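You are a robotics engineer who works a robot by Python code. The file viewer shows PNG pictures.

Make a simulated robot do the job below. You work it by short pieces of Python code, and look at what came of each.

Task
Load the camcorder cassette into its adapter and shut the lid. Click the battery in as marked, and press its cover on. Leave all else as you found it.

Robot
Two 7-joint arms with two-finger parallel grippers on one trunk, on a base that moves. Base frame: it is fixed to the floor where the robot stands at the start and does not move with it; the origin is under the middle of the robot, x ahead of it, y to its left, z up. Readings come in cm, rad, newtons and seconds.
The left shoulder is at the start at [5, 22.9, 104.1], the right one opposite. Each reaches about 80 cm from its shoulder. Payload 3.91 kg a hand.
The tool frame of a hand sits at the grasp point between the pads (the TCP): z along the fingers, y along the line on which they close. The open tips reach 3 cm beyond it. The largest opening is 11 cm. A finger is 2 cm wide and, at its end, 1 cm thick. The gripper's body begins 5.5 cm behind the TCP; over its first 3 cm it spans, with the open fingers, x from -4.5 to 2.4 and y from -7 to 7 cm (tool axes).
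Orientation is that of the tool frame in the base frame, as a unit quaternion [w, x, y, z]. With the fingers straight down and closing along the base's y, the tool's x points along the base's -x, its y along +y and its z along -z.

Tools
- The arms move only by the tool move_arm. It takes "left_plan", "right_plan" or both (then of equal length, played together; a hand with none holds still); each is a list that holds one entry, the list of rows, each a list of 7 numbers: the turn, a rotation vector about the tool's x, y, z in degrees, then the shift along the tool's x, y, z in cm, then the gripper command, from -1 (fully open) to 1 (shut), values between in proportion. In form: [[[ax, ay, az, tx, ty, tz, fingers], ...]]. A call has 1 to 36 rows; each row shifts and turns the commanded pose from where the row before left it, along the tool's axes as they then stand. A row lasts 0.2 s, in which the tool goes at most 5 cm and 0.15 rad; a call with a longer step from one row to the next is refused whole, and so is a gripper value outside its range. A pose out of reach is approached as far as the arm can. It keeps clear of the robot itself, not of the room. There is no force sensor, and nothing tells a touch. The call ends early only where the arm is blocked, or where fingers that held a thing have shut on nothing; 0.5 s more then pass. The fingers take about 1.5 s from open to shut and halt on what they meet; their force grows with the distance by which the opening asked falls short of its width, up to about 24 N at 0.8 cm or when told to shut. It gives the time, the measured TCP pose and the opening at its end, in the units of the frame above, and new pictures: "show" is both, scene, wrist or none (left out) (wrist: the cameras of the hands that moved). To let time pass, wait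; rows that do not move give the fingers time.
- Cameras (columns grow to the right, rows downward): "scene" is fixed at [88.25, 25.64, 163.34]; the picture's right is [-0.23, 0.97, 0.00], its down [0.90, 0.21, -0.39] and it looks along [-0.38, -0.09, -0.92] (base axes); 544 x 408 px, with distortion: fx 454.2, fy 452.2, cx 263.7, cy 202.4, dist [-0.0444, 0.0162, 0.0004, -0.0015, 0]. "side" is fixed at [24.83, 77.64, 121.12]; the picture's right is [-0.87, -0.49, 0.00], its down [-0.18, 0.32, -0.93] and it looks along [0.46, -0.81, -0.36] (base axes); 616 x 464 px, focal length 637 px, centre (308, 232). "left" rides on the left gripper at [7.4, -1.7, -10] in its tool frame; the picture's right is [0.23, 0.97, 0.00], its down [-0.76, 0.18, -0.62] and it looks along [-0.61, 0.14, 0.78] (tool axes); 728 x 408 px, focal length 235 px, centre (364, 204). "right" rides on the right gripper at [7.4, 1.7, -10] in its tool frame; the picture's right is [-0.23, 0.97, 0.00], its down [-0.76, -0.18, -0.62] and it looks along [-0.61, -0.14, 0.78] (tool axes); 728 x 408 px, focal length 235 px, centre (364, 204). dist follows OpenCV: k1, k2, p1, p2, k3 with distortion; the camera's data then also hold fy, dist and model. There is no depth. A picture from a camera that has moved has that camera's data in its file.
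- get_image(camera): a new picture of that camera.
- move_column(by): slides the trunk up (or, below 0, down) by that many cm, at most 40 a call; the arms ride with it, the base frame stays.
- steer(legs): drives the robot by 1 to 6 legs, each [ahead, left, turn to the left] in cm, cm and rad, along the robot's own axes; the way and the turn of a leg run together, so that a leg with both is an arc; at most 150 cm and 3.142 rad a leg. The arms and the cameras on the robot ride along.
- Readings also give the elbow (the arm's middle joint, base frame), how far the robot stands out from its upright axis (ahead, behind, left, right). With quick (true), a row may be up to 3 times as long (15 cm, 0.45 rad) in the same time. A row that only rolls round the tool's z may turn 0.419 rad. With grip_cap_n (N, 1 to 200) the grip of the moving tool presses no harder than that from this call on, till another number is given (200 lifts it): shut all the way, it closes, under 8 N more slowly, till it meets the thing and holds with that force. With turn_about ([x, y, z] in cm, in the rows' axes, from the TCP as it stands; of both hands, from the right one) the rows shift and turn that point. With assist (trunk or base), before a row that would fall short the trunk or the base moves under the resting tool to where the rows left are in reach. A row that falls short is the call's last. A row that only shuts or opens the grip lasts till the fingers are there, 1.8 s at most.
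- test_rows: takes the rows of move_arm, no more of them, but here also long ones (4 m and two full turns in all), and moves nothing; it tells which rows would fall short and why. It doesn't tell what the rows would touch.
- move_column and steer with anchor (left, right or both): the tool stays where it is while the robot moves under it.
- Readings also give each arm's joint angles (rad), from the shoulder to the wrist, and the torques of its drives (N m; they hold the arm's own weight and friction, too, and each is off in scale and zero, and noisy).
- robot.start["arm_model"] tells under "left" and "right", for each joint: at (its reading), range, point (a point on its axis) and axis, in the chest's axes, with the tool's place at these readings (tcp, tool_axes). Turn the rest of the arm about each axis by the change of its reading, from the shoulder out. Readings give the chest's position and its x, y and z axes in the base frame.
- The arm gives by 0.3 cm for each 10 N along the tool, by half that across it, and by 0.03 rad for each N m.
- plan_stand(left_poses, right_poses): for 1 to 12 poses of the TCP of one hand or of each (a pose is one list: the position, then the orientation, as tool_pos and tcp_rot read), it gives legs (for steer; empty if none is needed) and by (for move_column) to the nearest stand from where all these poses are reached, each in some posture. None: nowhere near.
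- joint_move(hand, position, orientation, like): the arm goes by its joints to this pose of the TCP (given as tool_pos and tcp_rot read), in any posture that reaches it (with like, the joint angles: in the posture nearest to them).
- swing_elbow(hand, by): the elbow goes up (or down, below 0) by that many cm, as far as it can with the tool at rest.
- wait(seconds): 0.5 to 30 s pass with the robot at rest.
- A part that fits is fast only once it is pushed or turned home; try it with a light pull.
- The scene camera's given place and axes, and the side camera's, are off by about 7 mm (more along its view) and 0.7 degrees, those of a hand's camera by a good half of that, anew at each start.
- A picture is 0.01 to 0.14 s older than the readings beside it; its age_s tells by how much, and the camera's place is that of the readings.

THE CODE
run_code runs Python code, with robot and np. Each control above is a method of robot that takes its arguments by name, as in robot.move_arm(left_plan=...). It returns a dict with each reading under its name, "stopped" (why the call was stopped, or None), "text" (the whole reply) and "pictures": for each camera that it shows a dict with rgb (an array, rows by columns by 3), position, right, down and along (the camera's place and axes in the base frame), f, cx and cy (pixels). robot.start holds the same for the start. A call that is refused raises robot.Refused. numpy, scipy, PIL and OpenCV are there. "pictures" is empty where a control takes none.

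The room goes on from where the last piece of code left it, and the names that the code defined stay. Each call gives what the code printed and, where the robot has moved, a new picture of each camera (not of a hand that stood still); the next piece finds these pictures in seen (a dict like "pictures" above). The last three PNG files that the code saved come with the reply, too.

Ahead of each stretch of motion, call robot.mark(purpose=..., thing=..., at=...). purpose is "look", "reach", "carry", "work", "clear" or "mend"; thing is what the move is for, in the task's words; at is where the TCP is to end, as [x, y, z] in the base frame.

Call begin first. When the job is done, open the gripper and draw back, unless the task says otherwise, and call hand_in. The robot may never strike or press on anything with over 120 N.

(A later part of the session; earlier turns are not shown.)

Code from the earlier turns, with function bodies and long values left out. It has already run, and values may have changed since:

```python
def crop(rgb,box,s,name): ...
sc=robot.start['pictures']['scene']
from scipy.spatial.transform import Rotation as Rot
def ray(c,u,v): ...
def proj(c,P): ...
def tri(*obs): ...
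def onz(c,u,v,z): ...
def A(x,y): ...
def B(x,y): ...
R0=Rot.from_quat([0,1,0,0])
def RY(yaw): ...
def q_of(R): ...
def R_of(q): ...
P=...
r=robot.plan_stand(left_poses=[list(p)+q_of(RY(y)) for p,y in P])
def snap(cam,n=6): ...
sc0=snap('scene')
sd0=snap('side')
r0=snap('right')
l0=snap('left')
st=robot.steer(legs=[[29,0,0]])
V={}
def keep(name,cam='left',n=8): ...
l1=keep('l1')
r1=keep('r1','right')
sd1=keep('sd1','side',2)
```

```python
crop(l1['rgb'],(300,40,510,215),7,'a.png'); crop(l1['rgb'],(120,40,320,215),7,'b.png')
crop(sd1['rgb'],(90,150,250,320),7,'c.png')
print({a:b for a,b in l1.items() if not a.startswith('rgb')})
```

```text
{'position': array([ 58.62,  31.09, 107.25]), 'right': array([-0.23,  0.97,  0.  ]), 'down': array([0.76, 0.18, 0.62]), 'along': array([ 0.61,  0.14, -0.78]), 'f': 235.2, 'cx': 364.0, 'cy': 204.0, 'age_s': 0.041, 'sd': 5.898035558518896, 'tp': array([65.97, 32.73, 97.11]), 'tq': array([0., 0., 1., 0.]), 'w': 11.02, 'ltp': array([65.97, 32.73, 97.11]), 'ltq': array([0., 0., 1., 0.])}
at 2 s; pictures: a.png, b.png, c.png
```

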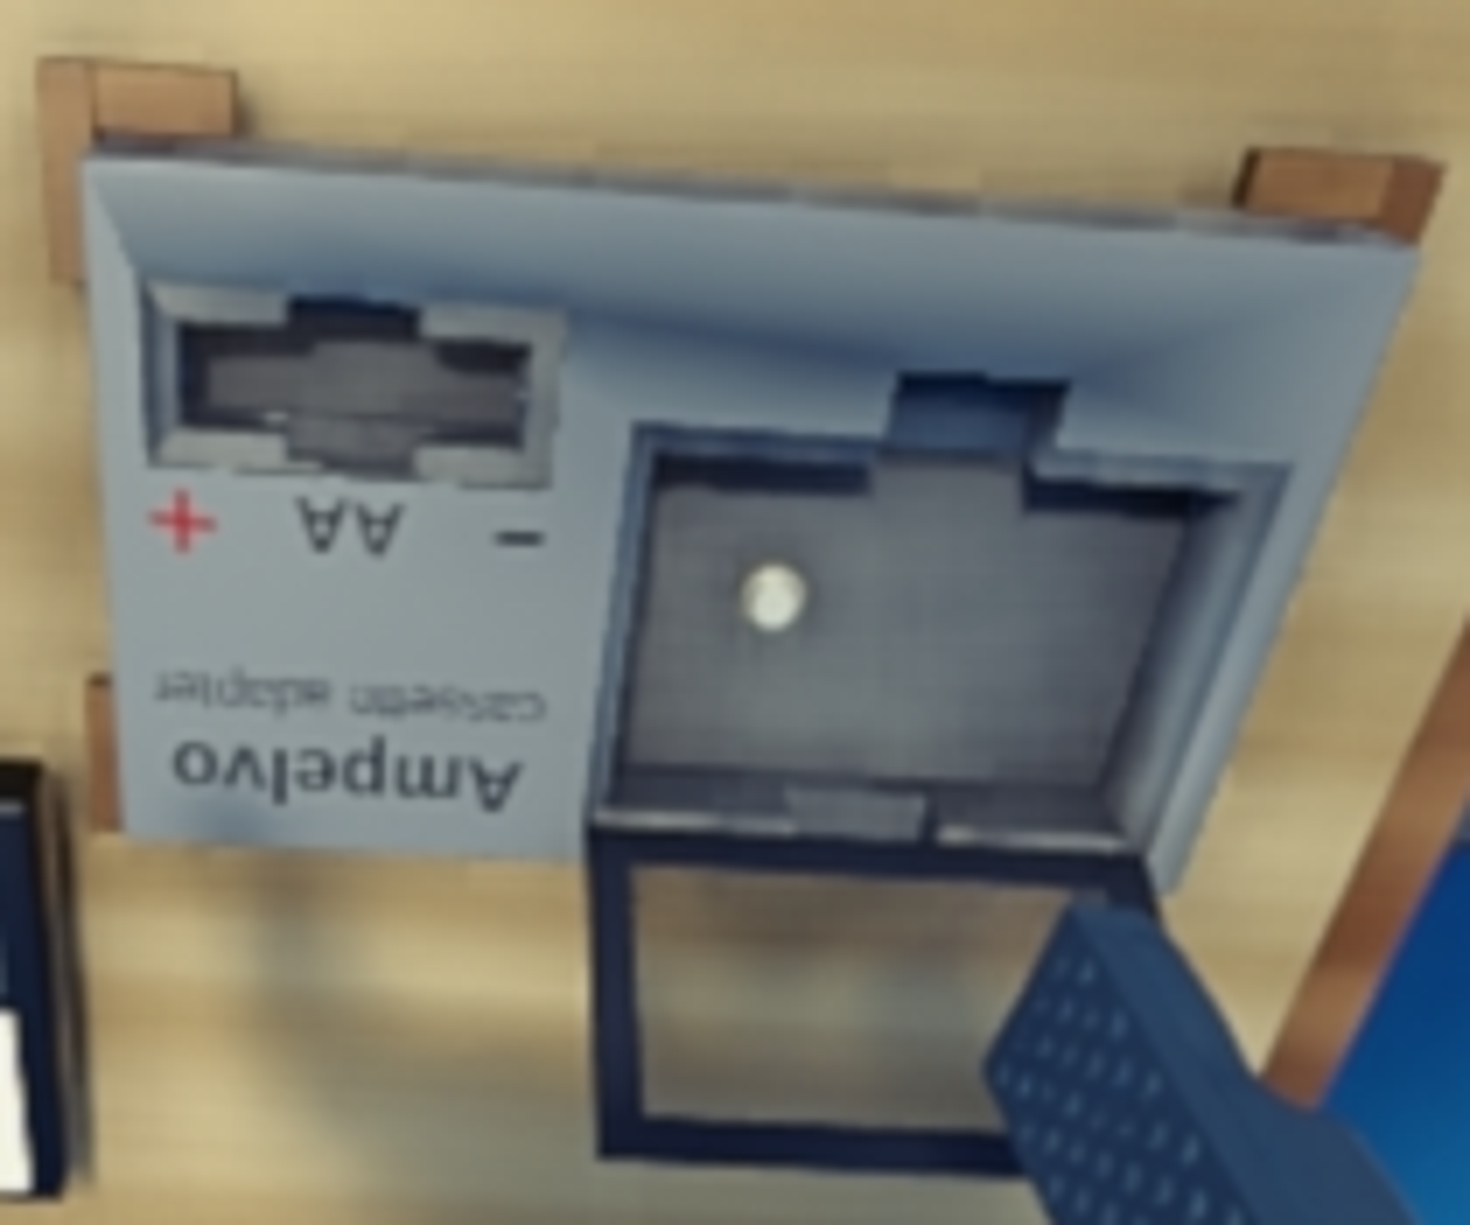

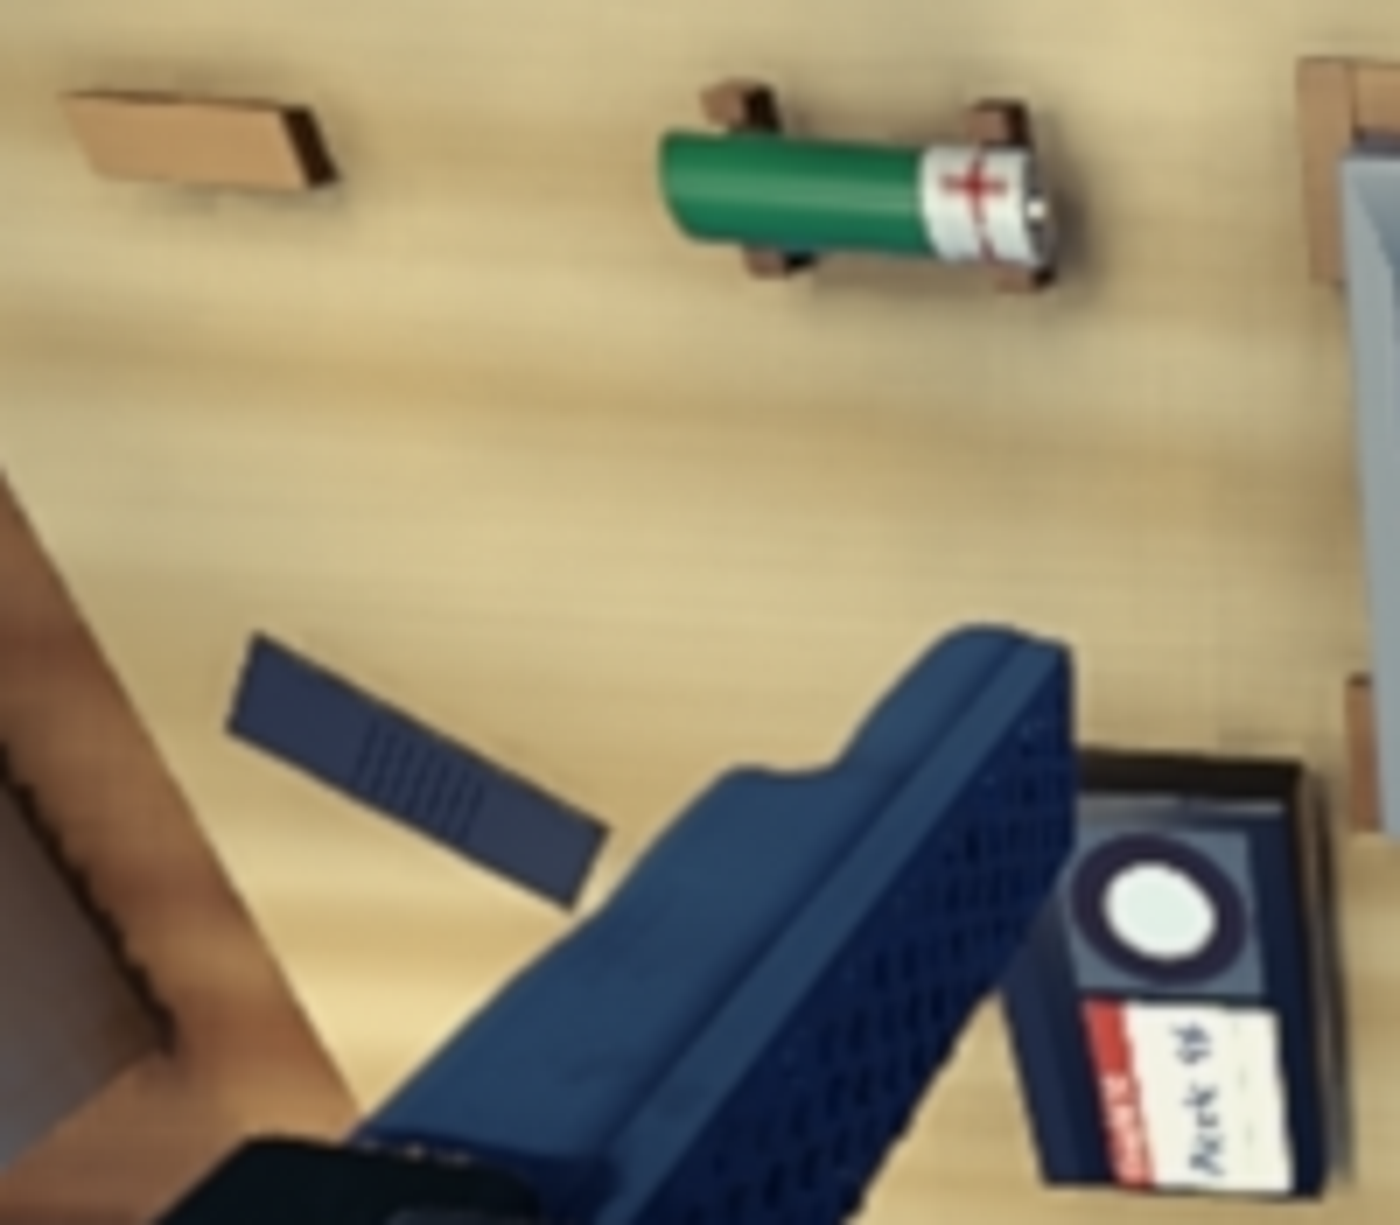

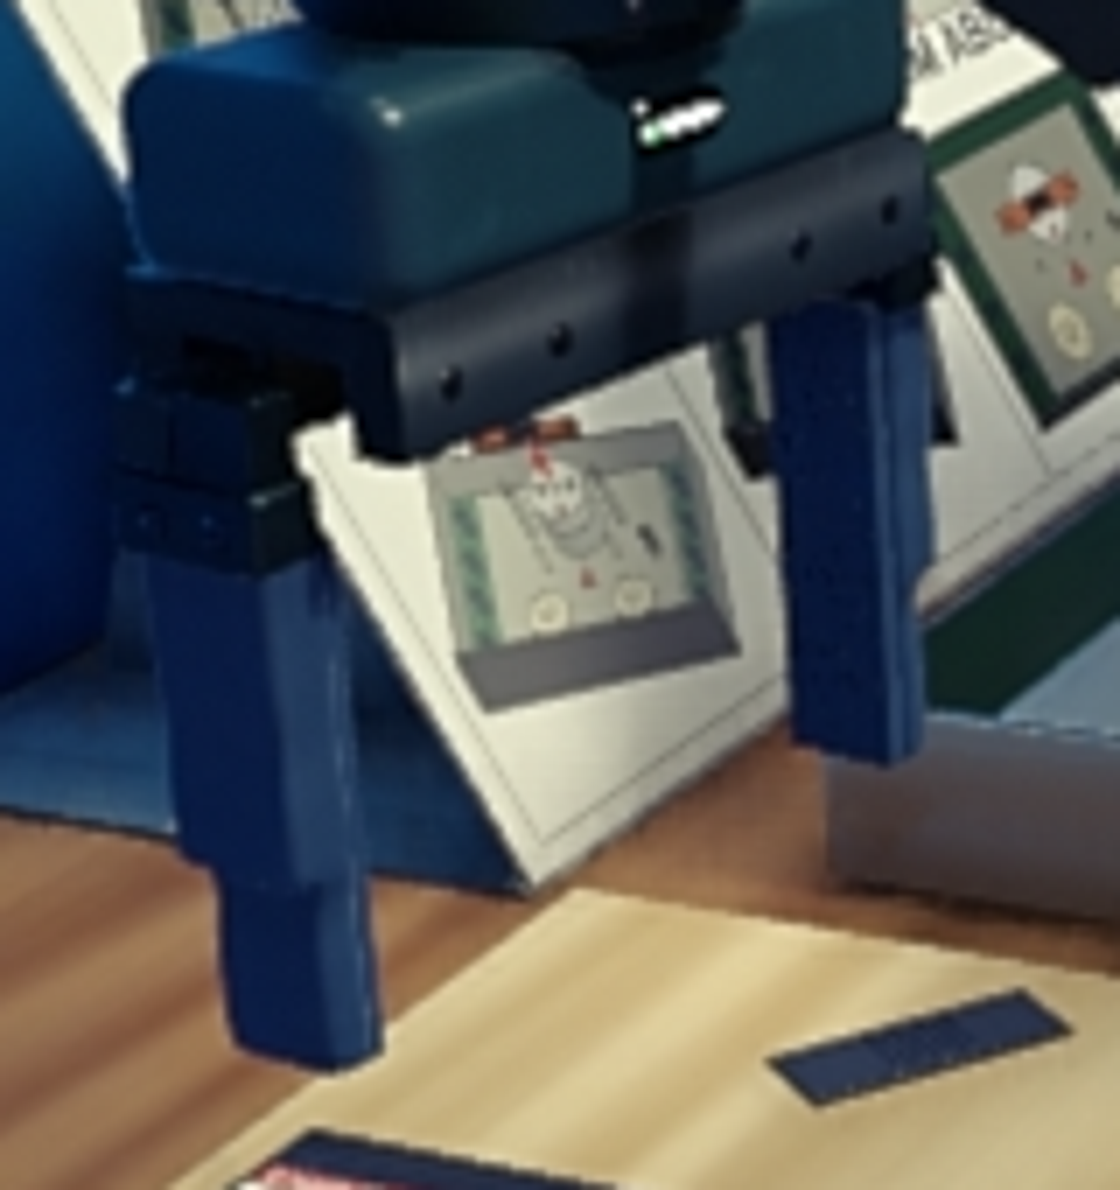

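```python
from scipy.optimize import least_squares
V['sc0']=sc0;V['sd0']=sd0;V['r0']=r0;V['l0']=l0
for k,h in (('r0','right'),('l0','left')):
    V[k]['tp']=np.array(robot.start[h+'_tool_pos']);V[k]['tq']=np.array(robot.start[h+'_tcp_rot'])
for k in ('sc0','sd0','r0','l0'):
    V[k]['ltp']=np.array(robot.start['left_tool_pos']);V[k]['ltq']=np.array(robot.start['left_tcp_rot']);V[k]['w']=11.02
np.set_printoptions(precision=3,suppress=True)
for k in ('l0','l1','r0','r1'):
    c=V[k];Ri=R_of(c['tq']).inv();print(k,Ri.apply(c['position']-c['tp']),Ri.apply(c['right']),Ri.apply(c['down']),Ri.apply(c['along']))
OBS={}
def add(view,x0,y0,s,d,sig=0.4):
    for n,p in d.items(): OBS[(view,n)]=(x0+p[0]/s,y0+p[1]/s,p[2] if len(p)>2 else sig)
add('l1',300,40,7,dict(A_nr=(82,158),A_nl=(1420,250),A_fr=(123,836),A_fl=(1176,890),A_plus=(183,521),A_minus=(519,538),spin=(774,600),A_bay_nr=(634,424),A_bay_nl=(1293,466),A_b_nr=(141,282),A_b_nl=(568,311),A_b_fr=(149,467),A_b_fl=(549,490),lid_tr=(598,1157),w1=(632,866),w2=(645,1113),w3=(1105,890),T_pp=(1072,905),T_mp=(983,1070)))
add('l1',120,40,7,dict(K_1=(257,631),K_2=(225,728),K_3=(571,912),K_4=(611,828),C_reel=(1160,912),T_pm=(1068,648),T_mm=(1079,832,1.0),C_fr=(1045,1183),C_l1=(1083,999),C_l2=(1277,1012),C_l3=(1292,1191)))
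add('sd1',90,150,7,dict(T_pm=(886,768),T_mm=(793,748),K_1=(1075,1031),K_2=(1026,988),K_3=(764,1061),K_4=(818,1109),B_fr=(573,888)))
add('sd0',100,280,7,dict(C_reel=(449,358),C_fr=(243,218),C_nr=(648,298),C_fl=(53,356),C_l1=(404,296),C_l2=(293,389),C_l3=(85,344)))
add('sd0',120,335,10,dict(A_nr=(1158,284),A_fr=(388,118),A_plus=(742,258),A_minus=(506,503),A_bay_nr=(568,617),A_b_fr=(822,252),A_b_nr=(1010,293),A_b_fl=(545,538),spin=(175,843)))
add('sd0',10,270,4,dict(lid_tl=(81,441),lid_tr=(357,241),w1=(428,456),w2=(347,283),w3=(209,643),w4=(121,455),A_fl=(160,697,.8)))
add('sc0',295,245,10,dict(A_nr=(118,113),A_nl=(1139,182),A_fr=(92,672),A_plus=(176,366),A_minus=(464,384),spin=(694,490),A_bay_nr=(551,292),A_bay_nl=(1106,330),lid_tl=(1228,788,.7)))
add('sc0',180,245,9,dict(K_1=(151,468),K_2=(70,556),K_3=(285,752),K_4=(367,660),C_reel=(896,693),C_nr=(740,562),C_nl=(1028,590),C_l1=(803,793),C_l2=(983,810),C_l3=(965,1053)))
add('sc0',170,225,5,dict(B_nr=(105,28),B_fr=(0,755),B_nl=(1290,106)))
add('l1',0,0,2,dict(B_nl=(1114,46,.6)))
add('r1',364,0,4,dict(K_1=(463,395),K_2=(428,460),K_3=(576,501),K_4=(614,437),C_reel=(1012,324),C_l1=(937,410),C_l2=(1062,367),C_l3=(1028,496),C_fr=(858,552),A_fr=(1220,192)))
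add('r0',520,130,6,dict(A_nr=(437,335,.7),A_fr=(381,582),A_plus=(456,450),A_minus=(668,394),spin=(790,346),lid_tr=(864,703),w1=(738,508),w2=(876,672),w3=(1088,425)))
def camof(v): return 'scene' if v.startswith('sc') else 'side' if v.startswith('sd') else 'left' if v[0]=='l' else 'right'
CAL={k:np.zeros(6) for k in ('scene','side','left','right')}; DV={}; PT={}
def cc(v,cal=None,dv=None):
    c=V[v]; cal=(cal or CAL)[camof(v)]; dv=(DV if dv is None else dv).get(v,np.zeros(6))
    M=np.stack([c['right'],c['down'],c['along']],1)
    e=cal+dv
    M2=M@Rot.from_rotvec(np.radians(e[3:])).as_matrix()
    o=dict(c); o['position']=c['position']+M@e[:3]; o['right'],o['down'],o['along']=M2.T
    return o
def toolpt(v,n,hw=1.0):
    c=V[v]; sx=1 if n[2]=='p' else -1; sy=1 if n[3]=='p' else -1
    return c['ltp']+R_of(c['ltq']).apply([sx*hw,sy*c['w']/2,3.0])
def BA(verbose=True):
    global CAL,DV,PT,PL
    names=sorted({n for v,n in OBS if not n.startswith('T_')}); views=sorted({v for v,n in OBS}); hv=[v for v in views if camof(v) in('left','right')]
    for n in names:
        if n not in PT:
            ob=[(cc(v),o[0],o[1]) for (v,m),o in OBS.items() if m==n]
            PT[n]=tri(*ob)[0] if len(ob)>1 else onz(*ob[0],81)
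    groups=sorted({n[0] for n in names if n[1]=='_'})
    cams=list(CAL)
    def unpack(x):
        cal={k:x[6*i:6*i+6] for i,k in enumerate(cams)};o=24
        dv={k:x[o+6*i:o+6*i+6] for i,k in enumerate(hv)};o+=6*len(hv)
        pt={k:x[o+3*i:o+3*i+3] for i,k in enumerate(names)};o+=3*len(names)
        return cal,dv,pt,dict(zip(groups,x[o:-1])),x[-1]
    byv={v:[(n,o) for (w,n),o in OBS.items() if w==v] for v in views}
    def res(x,rep=False):
        cal,dv,pt,pl,hw=unpack(x);r=[[(hw-1)/.05]]
        for k in cams:
            s=(.7,.7) if k in('scene','side') else (.3,.35)
            r+= [cal[k][:3]/s[0],cal[k][3:]/s[1]]
        for k in hv: r+=[dv[k][:3]/.035,dv[k][3:]/.06]
        for v in views:
            c=cc(v,cal,dv);L=byv[v]
            X=np.array([toolpt(v,n,hw) if n.startswith('T_') else pt[n] for n,o in L]);O=np.array([o for n,o in L])
            e=proj(c,X)-O[:,:2];r.append((e/O[:,2:]).ravel())
            if rep: print(v,'rms %.2f'%np.sqrt((e**2).mean()),[(n,ee.round(1).tolist()) for (n,o),ee in zip(L,e) if np.abs(ee).max()>.9])
        r.append([(pt[n][2]-pl[n[0]])/.02 for n in names if n[1]=='_'])
        return np.concatenate(r)
    x0=np.concatenate([CAL[k] for k in cams]+[DV.get(k,np.zeros(6)) for k in hv]+[PT[n] for n in names]+[[np.mean([PT[n][2] for n in names if n[:2]==g+'_']) for g in groups],[1.0]])
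    s=least_squares(res,x0,loss='soft_l1',f_scale=1.5,max_nfev=40)
    CAL,DV,pt,PL,hw=unpack(s.x);PT.update(pt)
    sg=unpack(np.sqrt(np.diag(np.linalg.pinv(s.jac.T@s.jac))))
    res(s.x,True)
    for k in cams: print(k,CAL[k],'+-',sg[0][k])
    print({k:(round(v,3),round(sg[3][k],3)) for k,v in PL.items()},'hw',hw)
    if verbose:
        for n in names: print(n,PT[n],sg[2][n])
BA()
```

```text
l0 [  7.38  -1.56 -10.11] [ 0.227  0.974 -0.001] [-0.761  0.177 -0.624] [-0.607  0.142  0.782]
l1 [  7.35  -1.64 -10.14] [ 0.228  0.974 -0.001] [-0.762  0.178 -0.623] [-0.607  0.143  0.782]
r0 [  7.263   1.606 -10.187] [-0.226  0.974  0.001] [-0.762 -0.176 -0.624] [-0.607 -0.141  0.782]
r1 [ 7.29   1.77  -9.946] [-0.227  0.974 -0.   ] [-0.761 -0.178 -0.624] [-0.608 -0.141  0.781]
l1 rms 0.37 [('w1', [0.3, -0.9]), ('T_mm', [-0.3, 2.2])]
r0 rms 0.23 []
r1 rms 0.16 []
sc0 rms 0.18 []
sd0 rms 0.17 []
sd1 rms 0.28 []
scene [ 0.675 -0.068  1.387  0.129 -1.06  -0.095] +- [0.481 0.529 0.28  0.369 0.329 0.17 ]
side [-0.032 -0.479  0.155  0.243 -0.488 -0.046] +- [0.215 0.209 0.277 0.161 0.168 0.17 ]
left [-0.144  0.073  0.292 -0.161 -0.021  0.502] +- [0.066 0.069 0.058 0.211 0.177 0.136]
right [ 0.078 -0.135 -0.391  0.056 -0.151 -0.018] +- [0.173 0.191 0.197 0.206 0.203 0.168]
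{'A': (np.float64(81.518), np.float64(0.085)), 'B': (np.float64(78.959), np.float64(0.148)), 'C': (np.float64(80.98), np.float64(0.095)), 'K': (np.float64(79.128), np.float64(0.11))} hw 0.9302917956869808
A_b_fl [66.097 34.353 81.518] [0.059 0.049 0.087]
A_b_fr [67.077 28.44  81.517] [0.062 0.055 0.087]
A_b_nl [63.671 33.985 81.518] [0.059 0.053 0.087]
A_b_nr [64.632 28.065 81.518] [0.055 0.054 0.086]
A_bay_nl [63.312 45.15  81.519] [0.067 0.078 0.087]
A_bay_nr [64.915 35.333 81.521] [0.056 0.048 0.086]
A_fl [70.328 46.991 81.518] [0.085 0.086 0.087]
A_fr [73.357 28.696 81.516] [0.075 0.055 0.086]
A_minus [66.892 34.08  81.52 ] [0.059 0.047 0.086]
A_nl [60.335 45.352 81.515] [0.068 0.081 0.087]
A_nr [63.306 27.1   81.514] [0.054 0.057 0.086]
A_plus [67.771 29.017 81.52 ] [0.061 0.051 0.086]
B_fr [89.153  8.525 78.959] [0.15  0.142 0.148]
B_nl [55.333 49.2   78.959] [0.097 0.126 0.149]
B_nr [62.769  4.168 78.959] [0.137 0.163 0.15 ]
C_fl [82.378 28.279 80.98 ] [0.145 0.106 0.097]
C_fr [83.151 22.635 80.974] [0.109 0.077 0.097]
C_l1 [78.308 23.498 80.986] [0.09  0.069 0.096]
C_l2 [77.805 26.984 80.971] [0.086 0.065 0.096]
C_l3 [82.22  27.651 80.981] [0.1   0.067 0.097]
C_nl [73.485 26.91  80.98 ] [0.101 0.09  0.097]
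C_nr [74.313 21.305 80.982] [0.092 0.086 0.097]
C_reel [76.033 24.845 80.984] [0.082 0.064 0.096]
K_1 [74.961  9.085 79.125] [0.098 0.11  0.111]
K_2 [77.009  7.999 79.13 ] [0.106 0.114 0.111]
K_3 [79.742 13.334 79.132] [0.107 0.098 0.111]
K_4 [77.623 14.372 79.123] [0.099 0.093 0.11 ]
lid_tl [72.181 46.586 87.756] [0.121 0.095 0.109]
lid_tr [73.708 36.782 87.684] [0.076 0.049 0.085]
spin [67.462 38.676 79.922] [0.065 0.055 0.102]
w1 [71.538 37.278 82.092] [0.084 0.058 0.103]
w2 [73.368 37.538 86.915] [0.08  0.049 0.085]
w3 [70.35  45.479 82.038] [0.076 0.07  0.104]
w4 [75.354 43.523 84.49 ] [0.052 0.087 0.072]
at 2 s; pictures: none, as the robot has not moved
```

```python
from scipy.spatial.transform import Slerp
del OBS[('sd0','w4')]; del OBS[('l1','T_mm')]
CMD={'p':np.array([65.98,32.74,97.14]),'R':R_of(st['left_tcp_rot']),'w':11.0}
def g_of(w): return float(np.clip(1-2*w/11.0,-1,1))
def rows_for(poses):
    p,R=CMD['p'],CMD['R'];rows=[]
    for (p2,R2,w) in poses:
        rows.append([float(a) for a in np.degrees((R.inv()*R2).as_rotvec())]+[float(a) for a in R.inv().apply(np.array(p2)-p)]+[g_of(w)]);p,R=np.array(p2,float),R2
    return rows
def seg(a,b,n,ease=True):
    out=[];rv=(a[1].inv()*b[1]).as_rotvec()
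    for i in range(1,n+1):
        t=i/n; s=(0.5-0.5*np.cos(np.pi*t))*0.7+0.3*t if ease else t
        out.append((np.array(a[0])*(1-s)+np.array(b[0])*s,a[1]*Rot.from_rotvec(rv*s),b[2]))
    return out
def cur(): return (CMD['p'].copy(),CMD['R'],CMD['w'])
LOG=[]
def go(poses,test=False,**kw):
    global st
    rows=rows_for(poses)
    if test:
        print(robot.test_rows(left_plan=[rows])['text']);return
    st=robot.move_arm(left_plan=[rows],**kw)
    CMD['p'],CMD['R'],CMD['w']=np.array(poses[-1][0],float),poses[-1][1],poses[-1][2]
    LOG.append((cur(),st))
    print('stopped',st['stopped'],'t',st['time'],'pos',st['left_tool_pos'],'err',np.array(st['left_tool_pos'])-CMD['p'],'rot err',np.degrees((R_of(st['left_tcp_rot'])*CMD['R'].inv()).as_rotvec()),'w',st['left_grip_width'])
    print(' q',st['left_joint angles'],'tau',st['left_joint torques'],'chest',st['chest position'])
tgt=[78.33,24.78,87.5]
robot.mark(purpose='reach',thing='camcorder cassette',at=tgt)
c0=cur()
path=[]
for i in range(1,9):
    t=i/8; s=0.5-0.5*np.cos(np.pi*t); sx=1-(1-s)**1.4; sz=s**1.3
    p=c0[0]+(np.array(tgt)-c0[0])*[sx,sx,sz]; path.append((p,RY(8.6*s),8.0))
go(path)
l2=keep('l2'); sd2=keep('sd2','side',2)
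crop(l2['rgb'],(260,60,470,235),7,'a.png'); crop(l2['rgb'],(0,0,728,260),2,'b.png'); crop(sd2['rgb'],(90,230,250,370),8,'c.png')
```

```text
stopped None t 4.2 pos [78.28, 24.85, 87.57] err [-0.05  0.07  0.07] rot err [ 0.237 -0.097 -0.225] w 8.02
 q [-0.918, 2.498, 0.686, 1.663, 2.086, -1.129, 0.817] tau [11.66, 2.43, 4.01, -1.94, -0.03, 0.04, 0.06] chest [29.3, 0.04, 104.17]
at 4 s; pictures: scene, left, side, a.png, b.png, c.png
```

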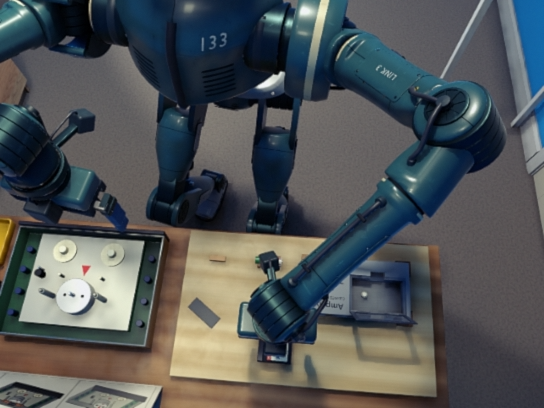

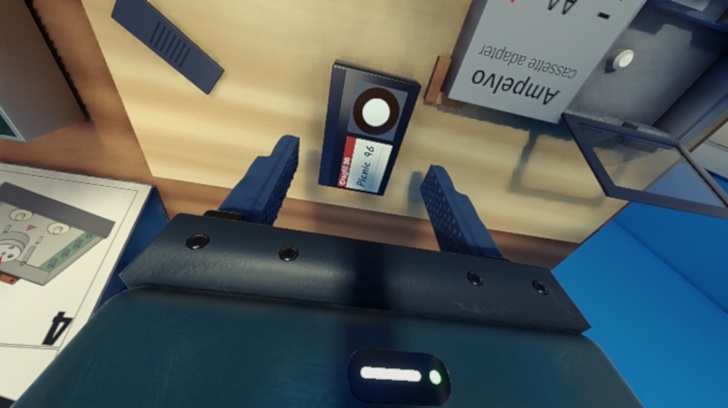

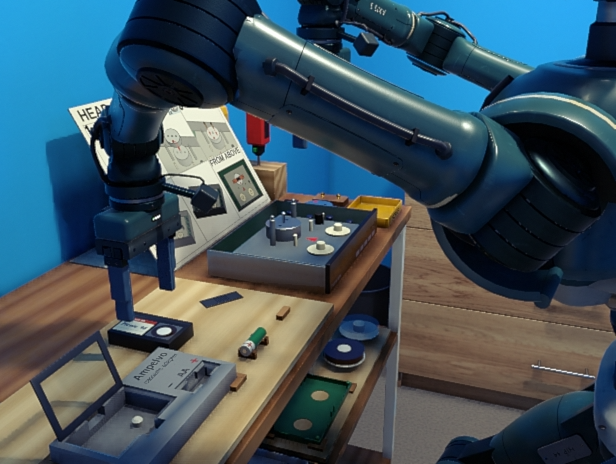

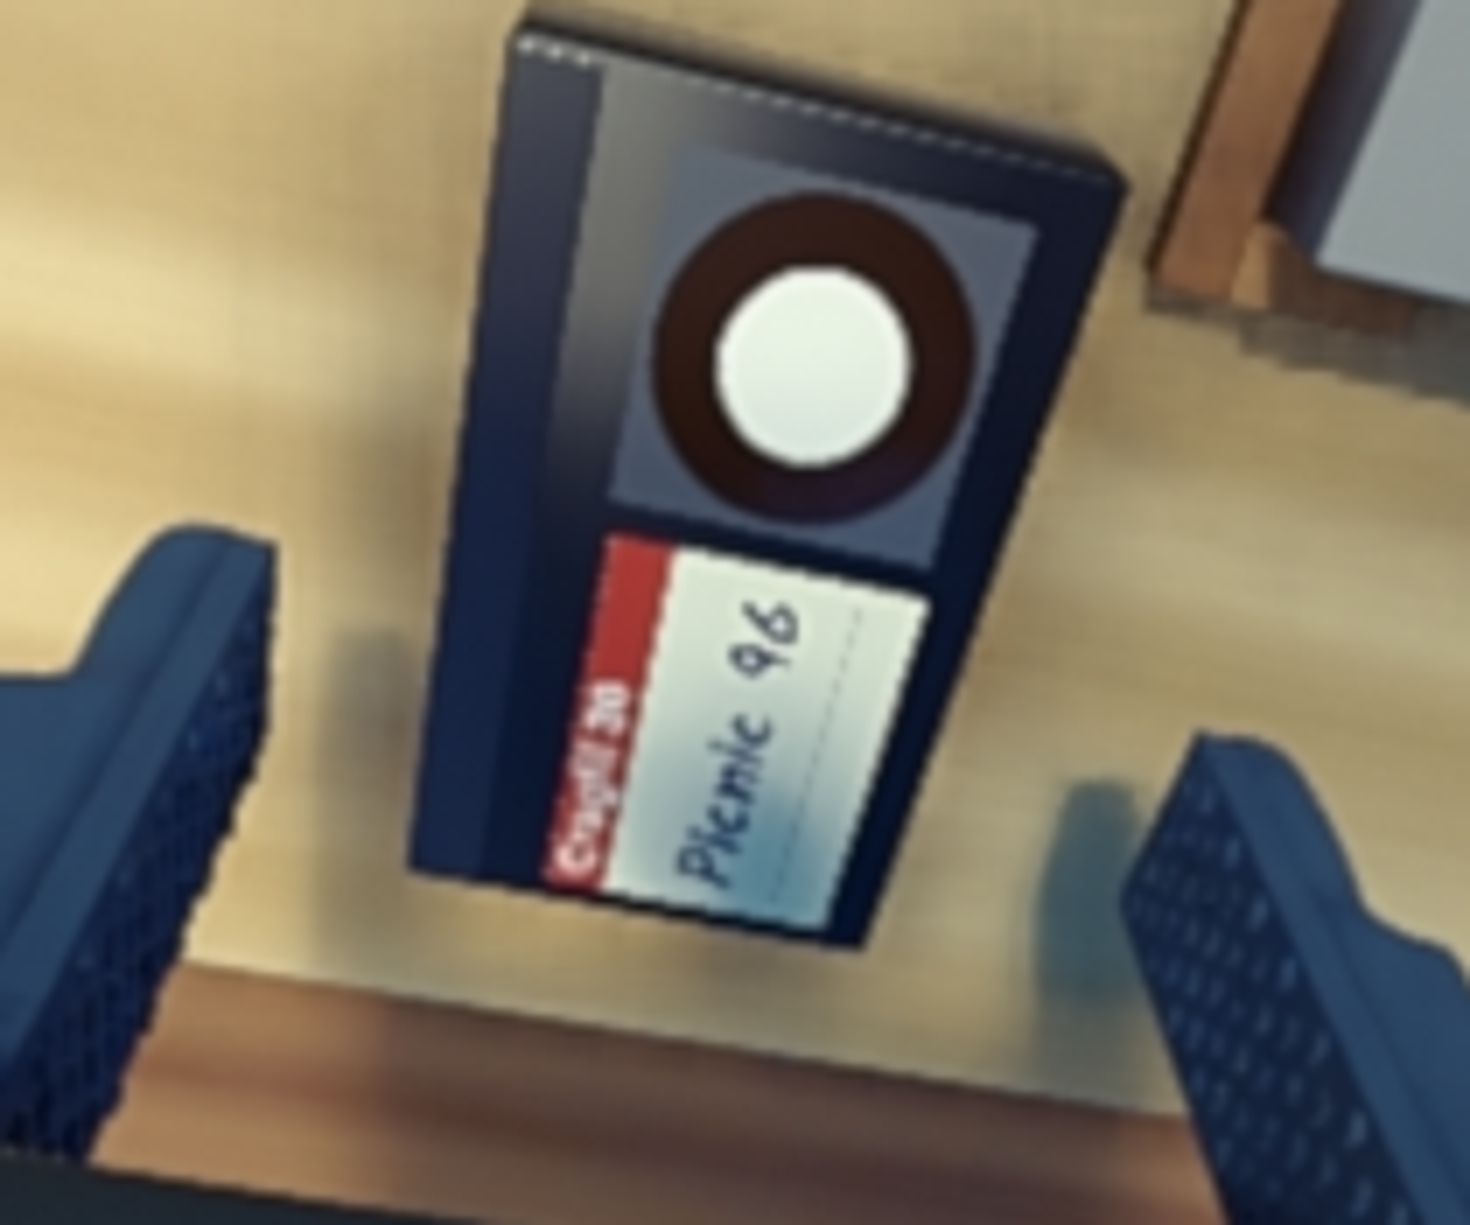

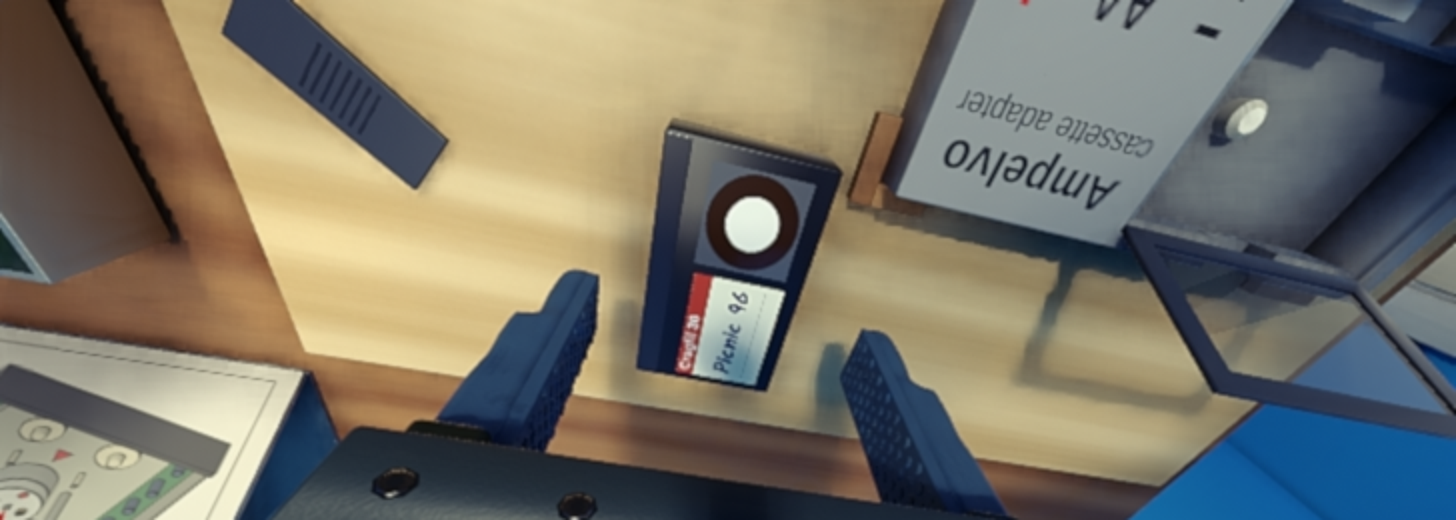

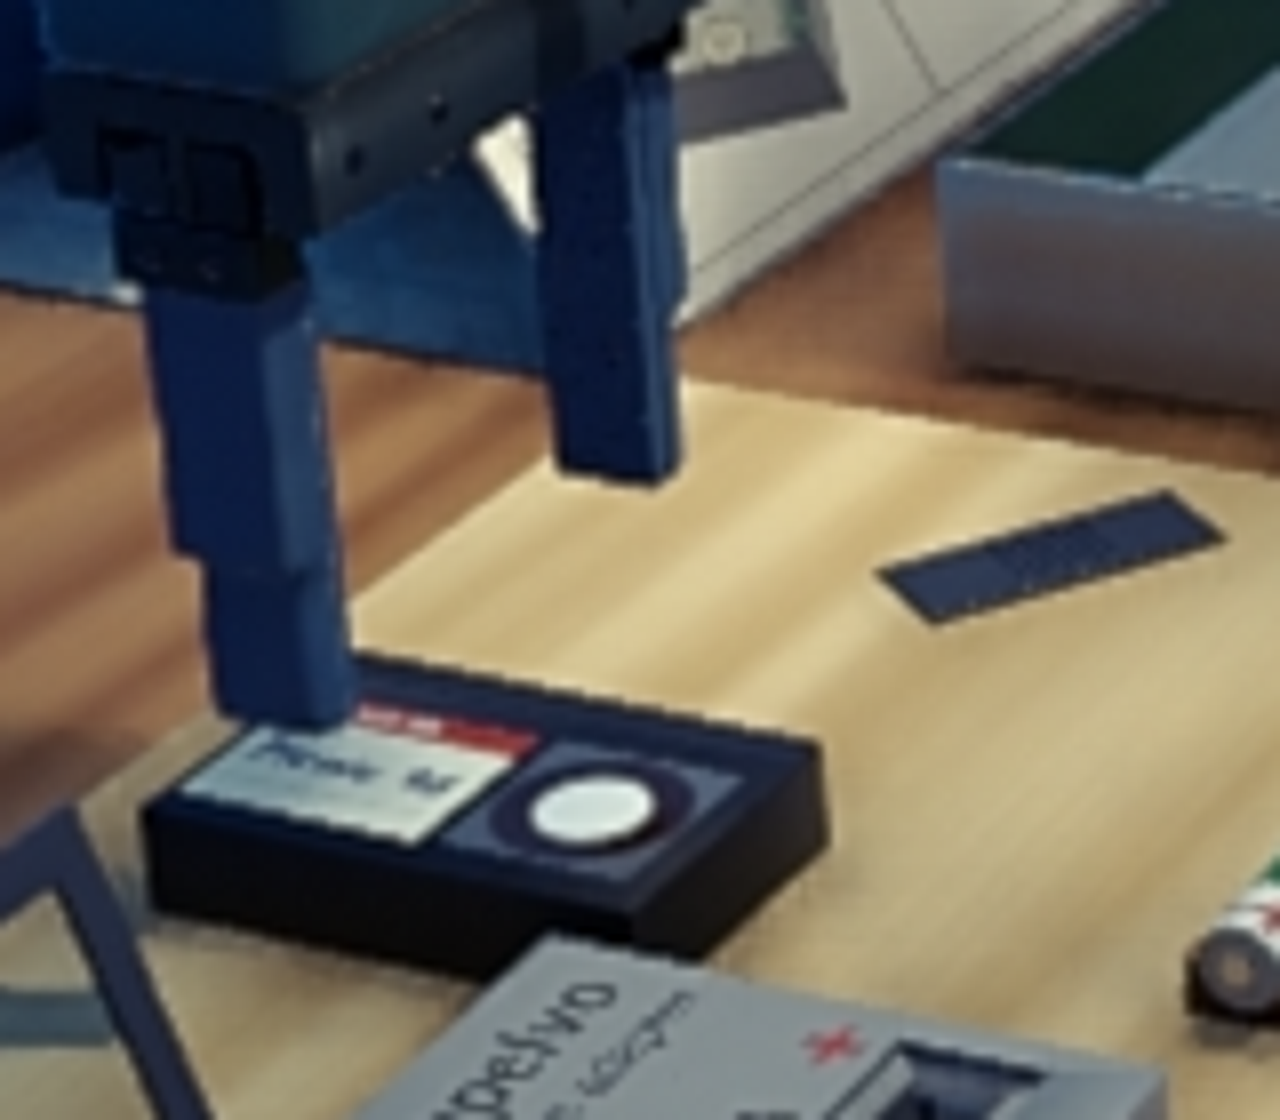

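```python
add('l2',260,60,7,dict(C_nr=(508,40),C_nl=(1131,185),C_fr=(408,869),C_fl=(864,952),C_l1=(609,531),C_l2=(931,600),C_l3=(821,933),C_reel=(812,372),T_pm=(276,545),T_pp=(1199,733),T_mp=(1120,900)))
add('sd2',90,230,8,dict(T_pm=(652,490),T_mm=(556,471)))
add('l2',260,60,7,dict(A_fr=(1314,263)))
crop(l2['rgb'],(490,0,728,220),6,'a.png'); crop(l2['rgb'],(90,0,250,190),7,'b.png'); crop(sd0['rgb'],(40,370,190,464),10,'c.png')
```

```text
at 4 s; pictures: a.png, b.png, c.png
```

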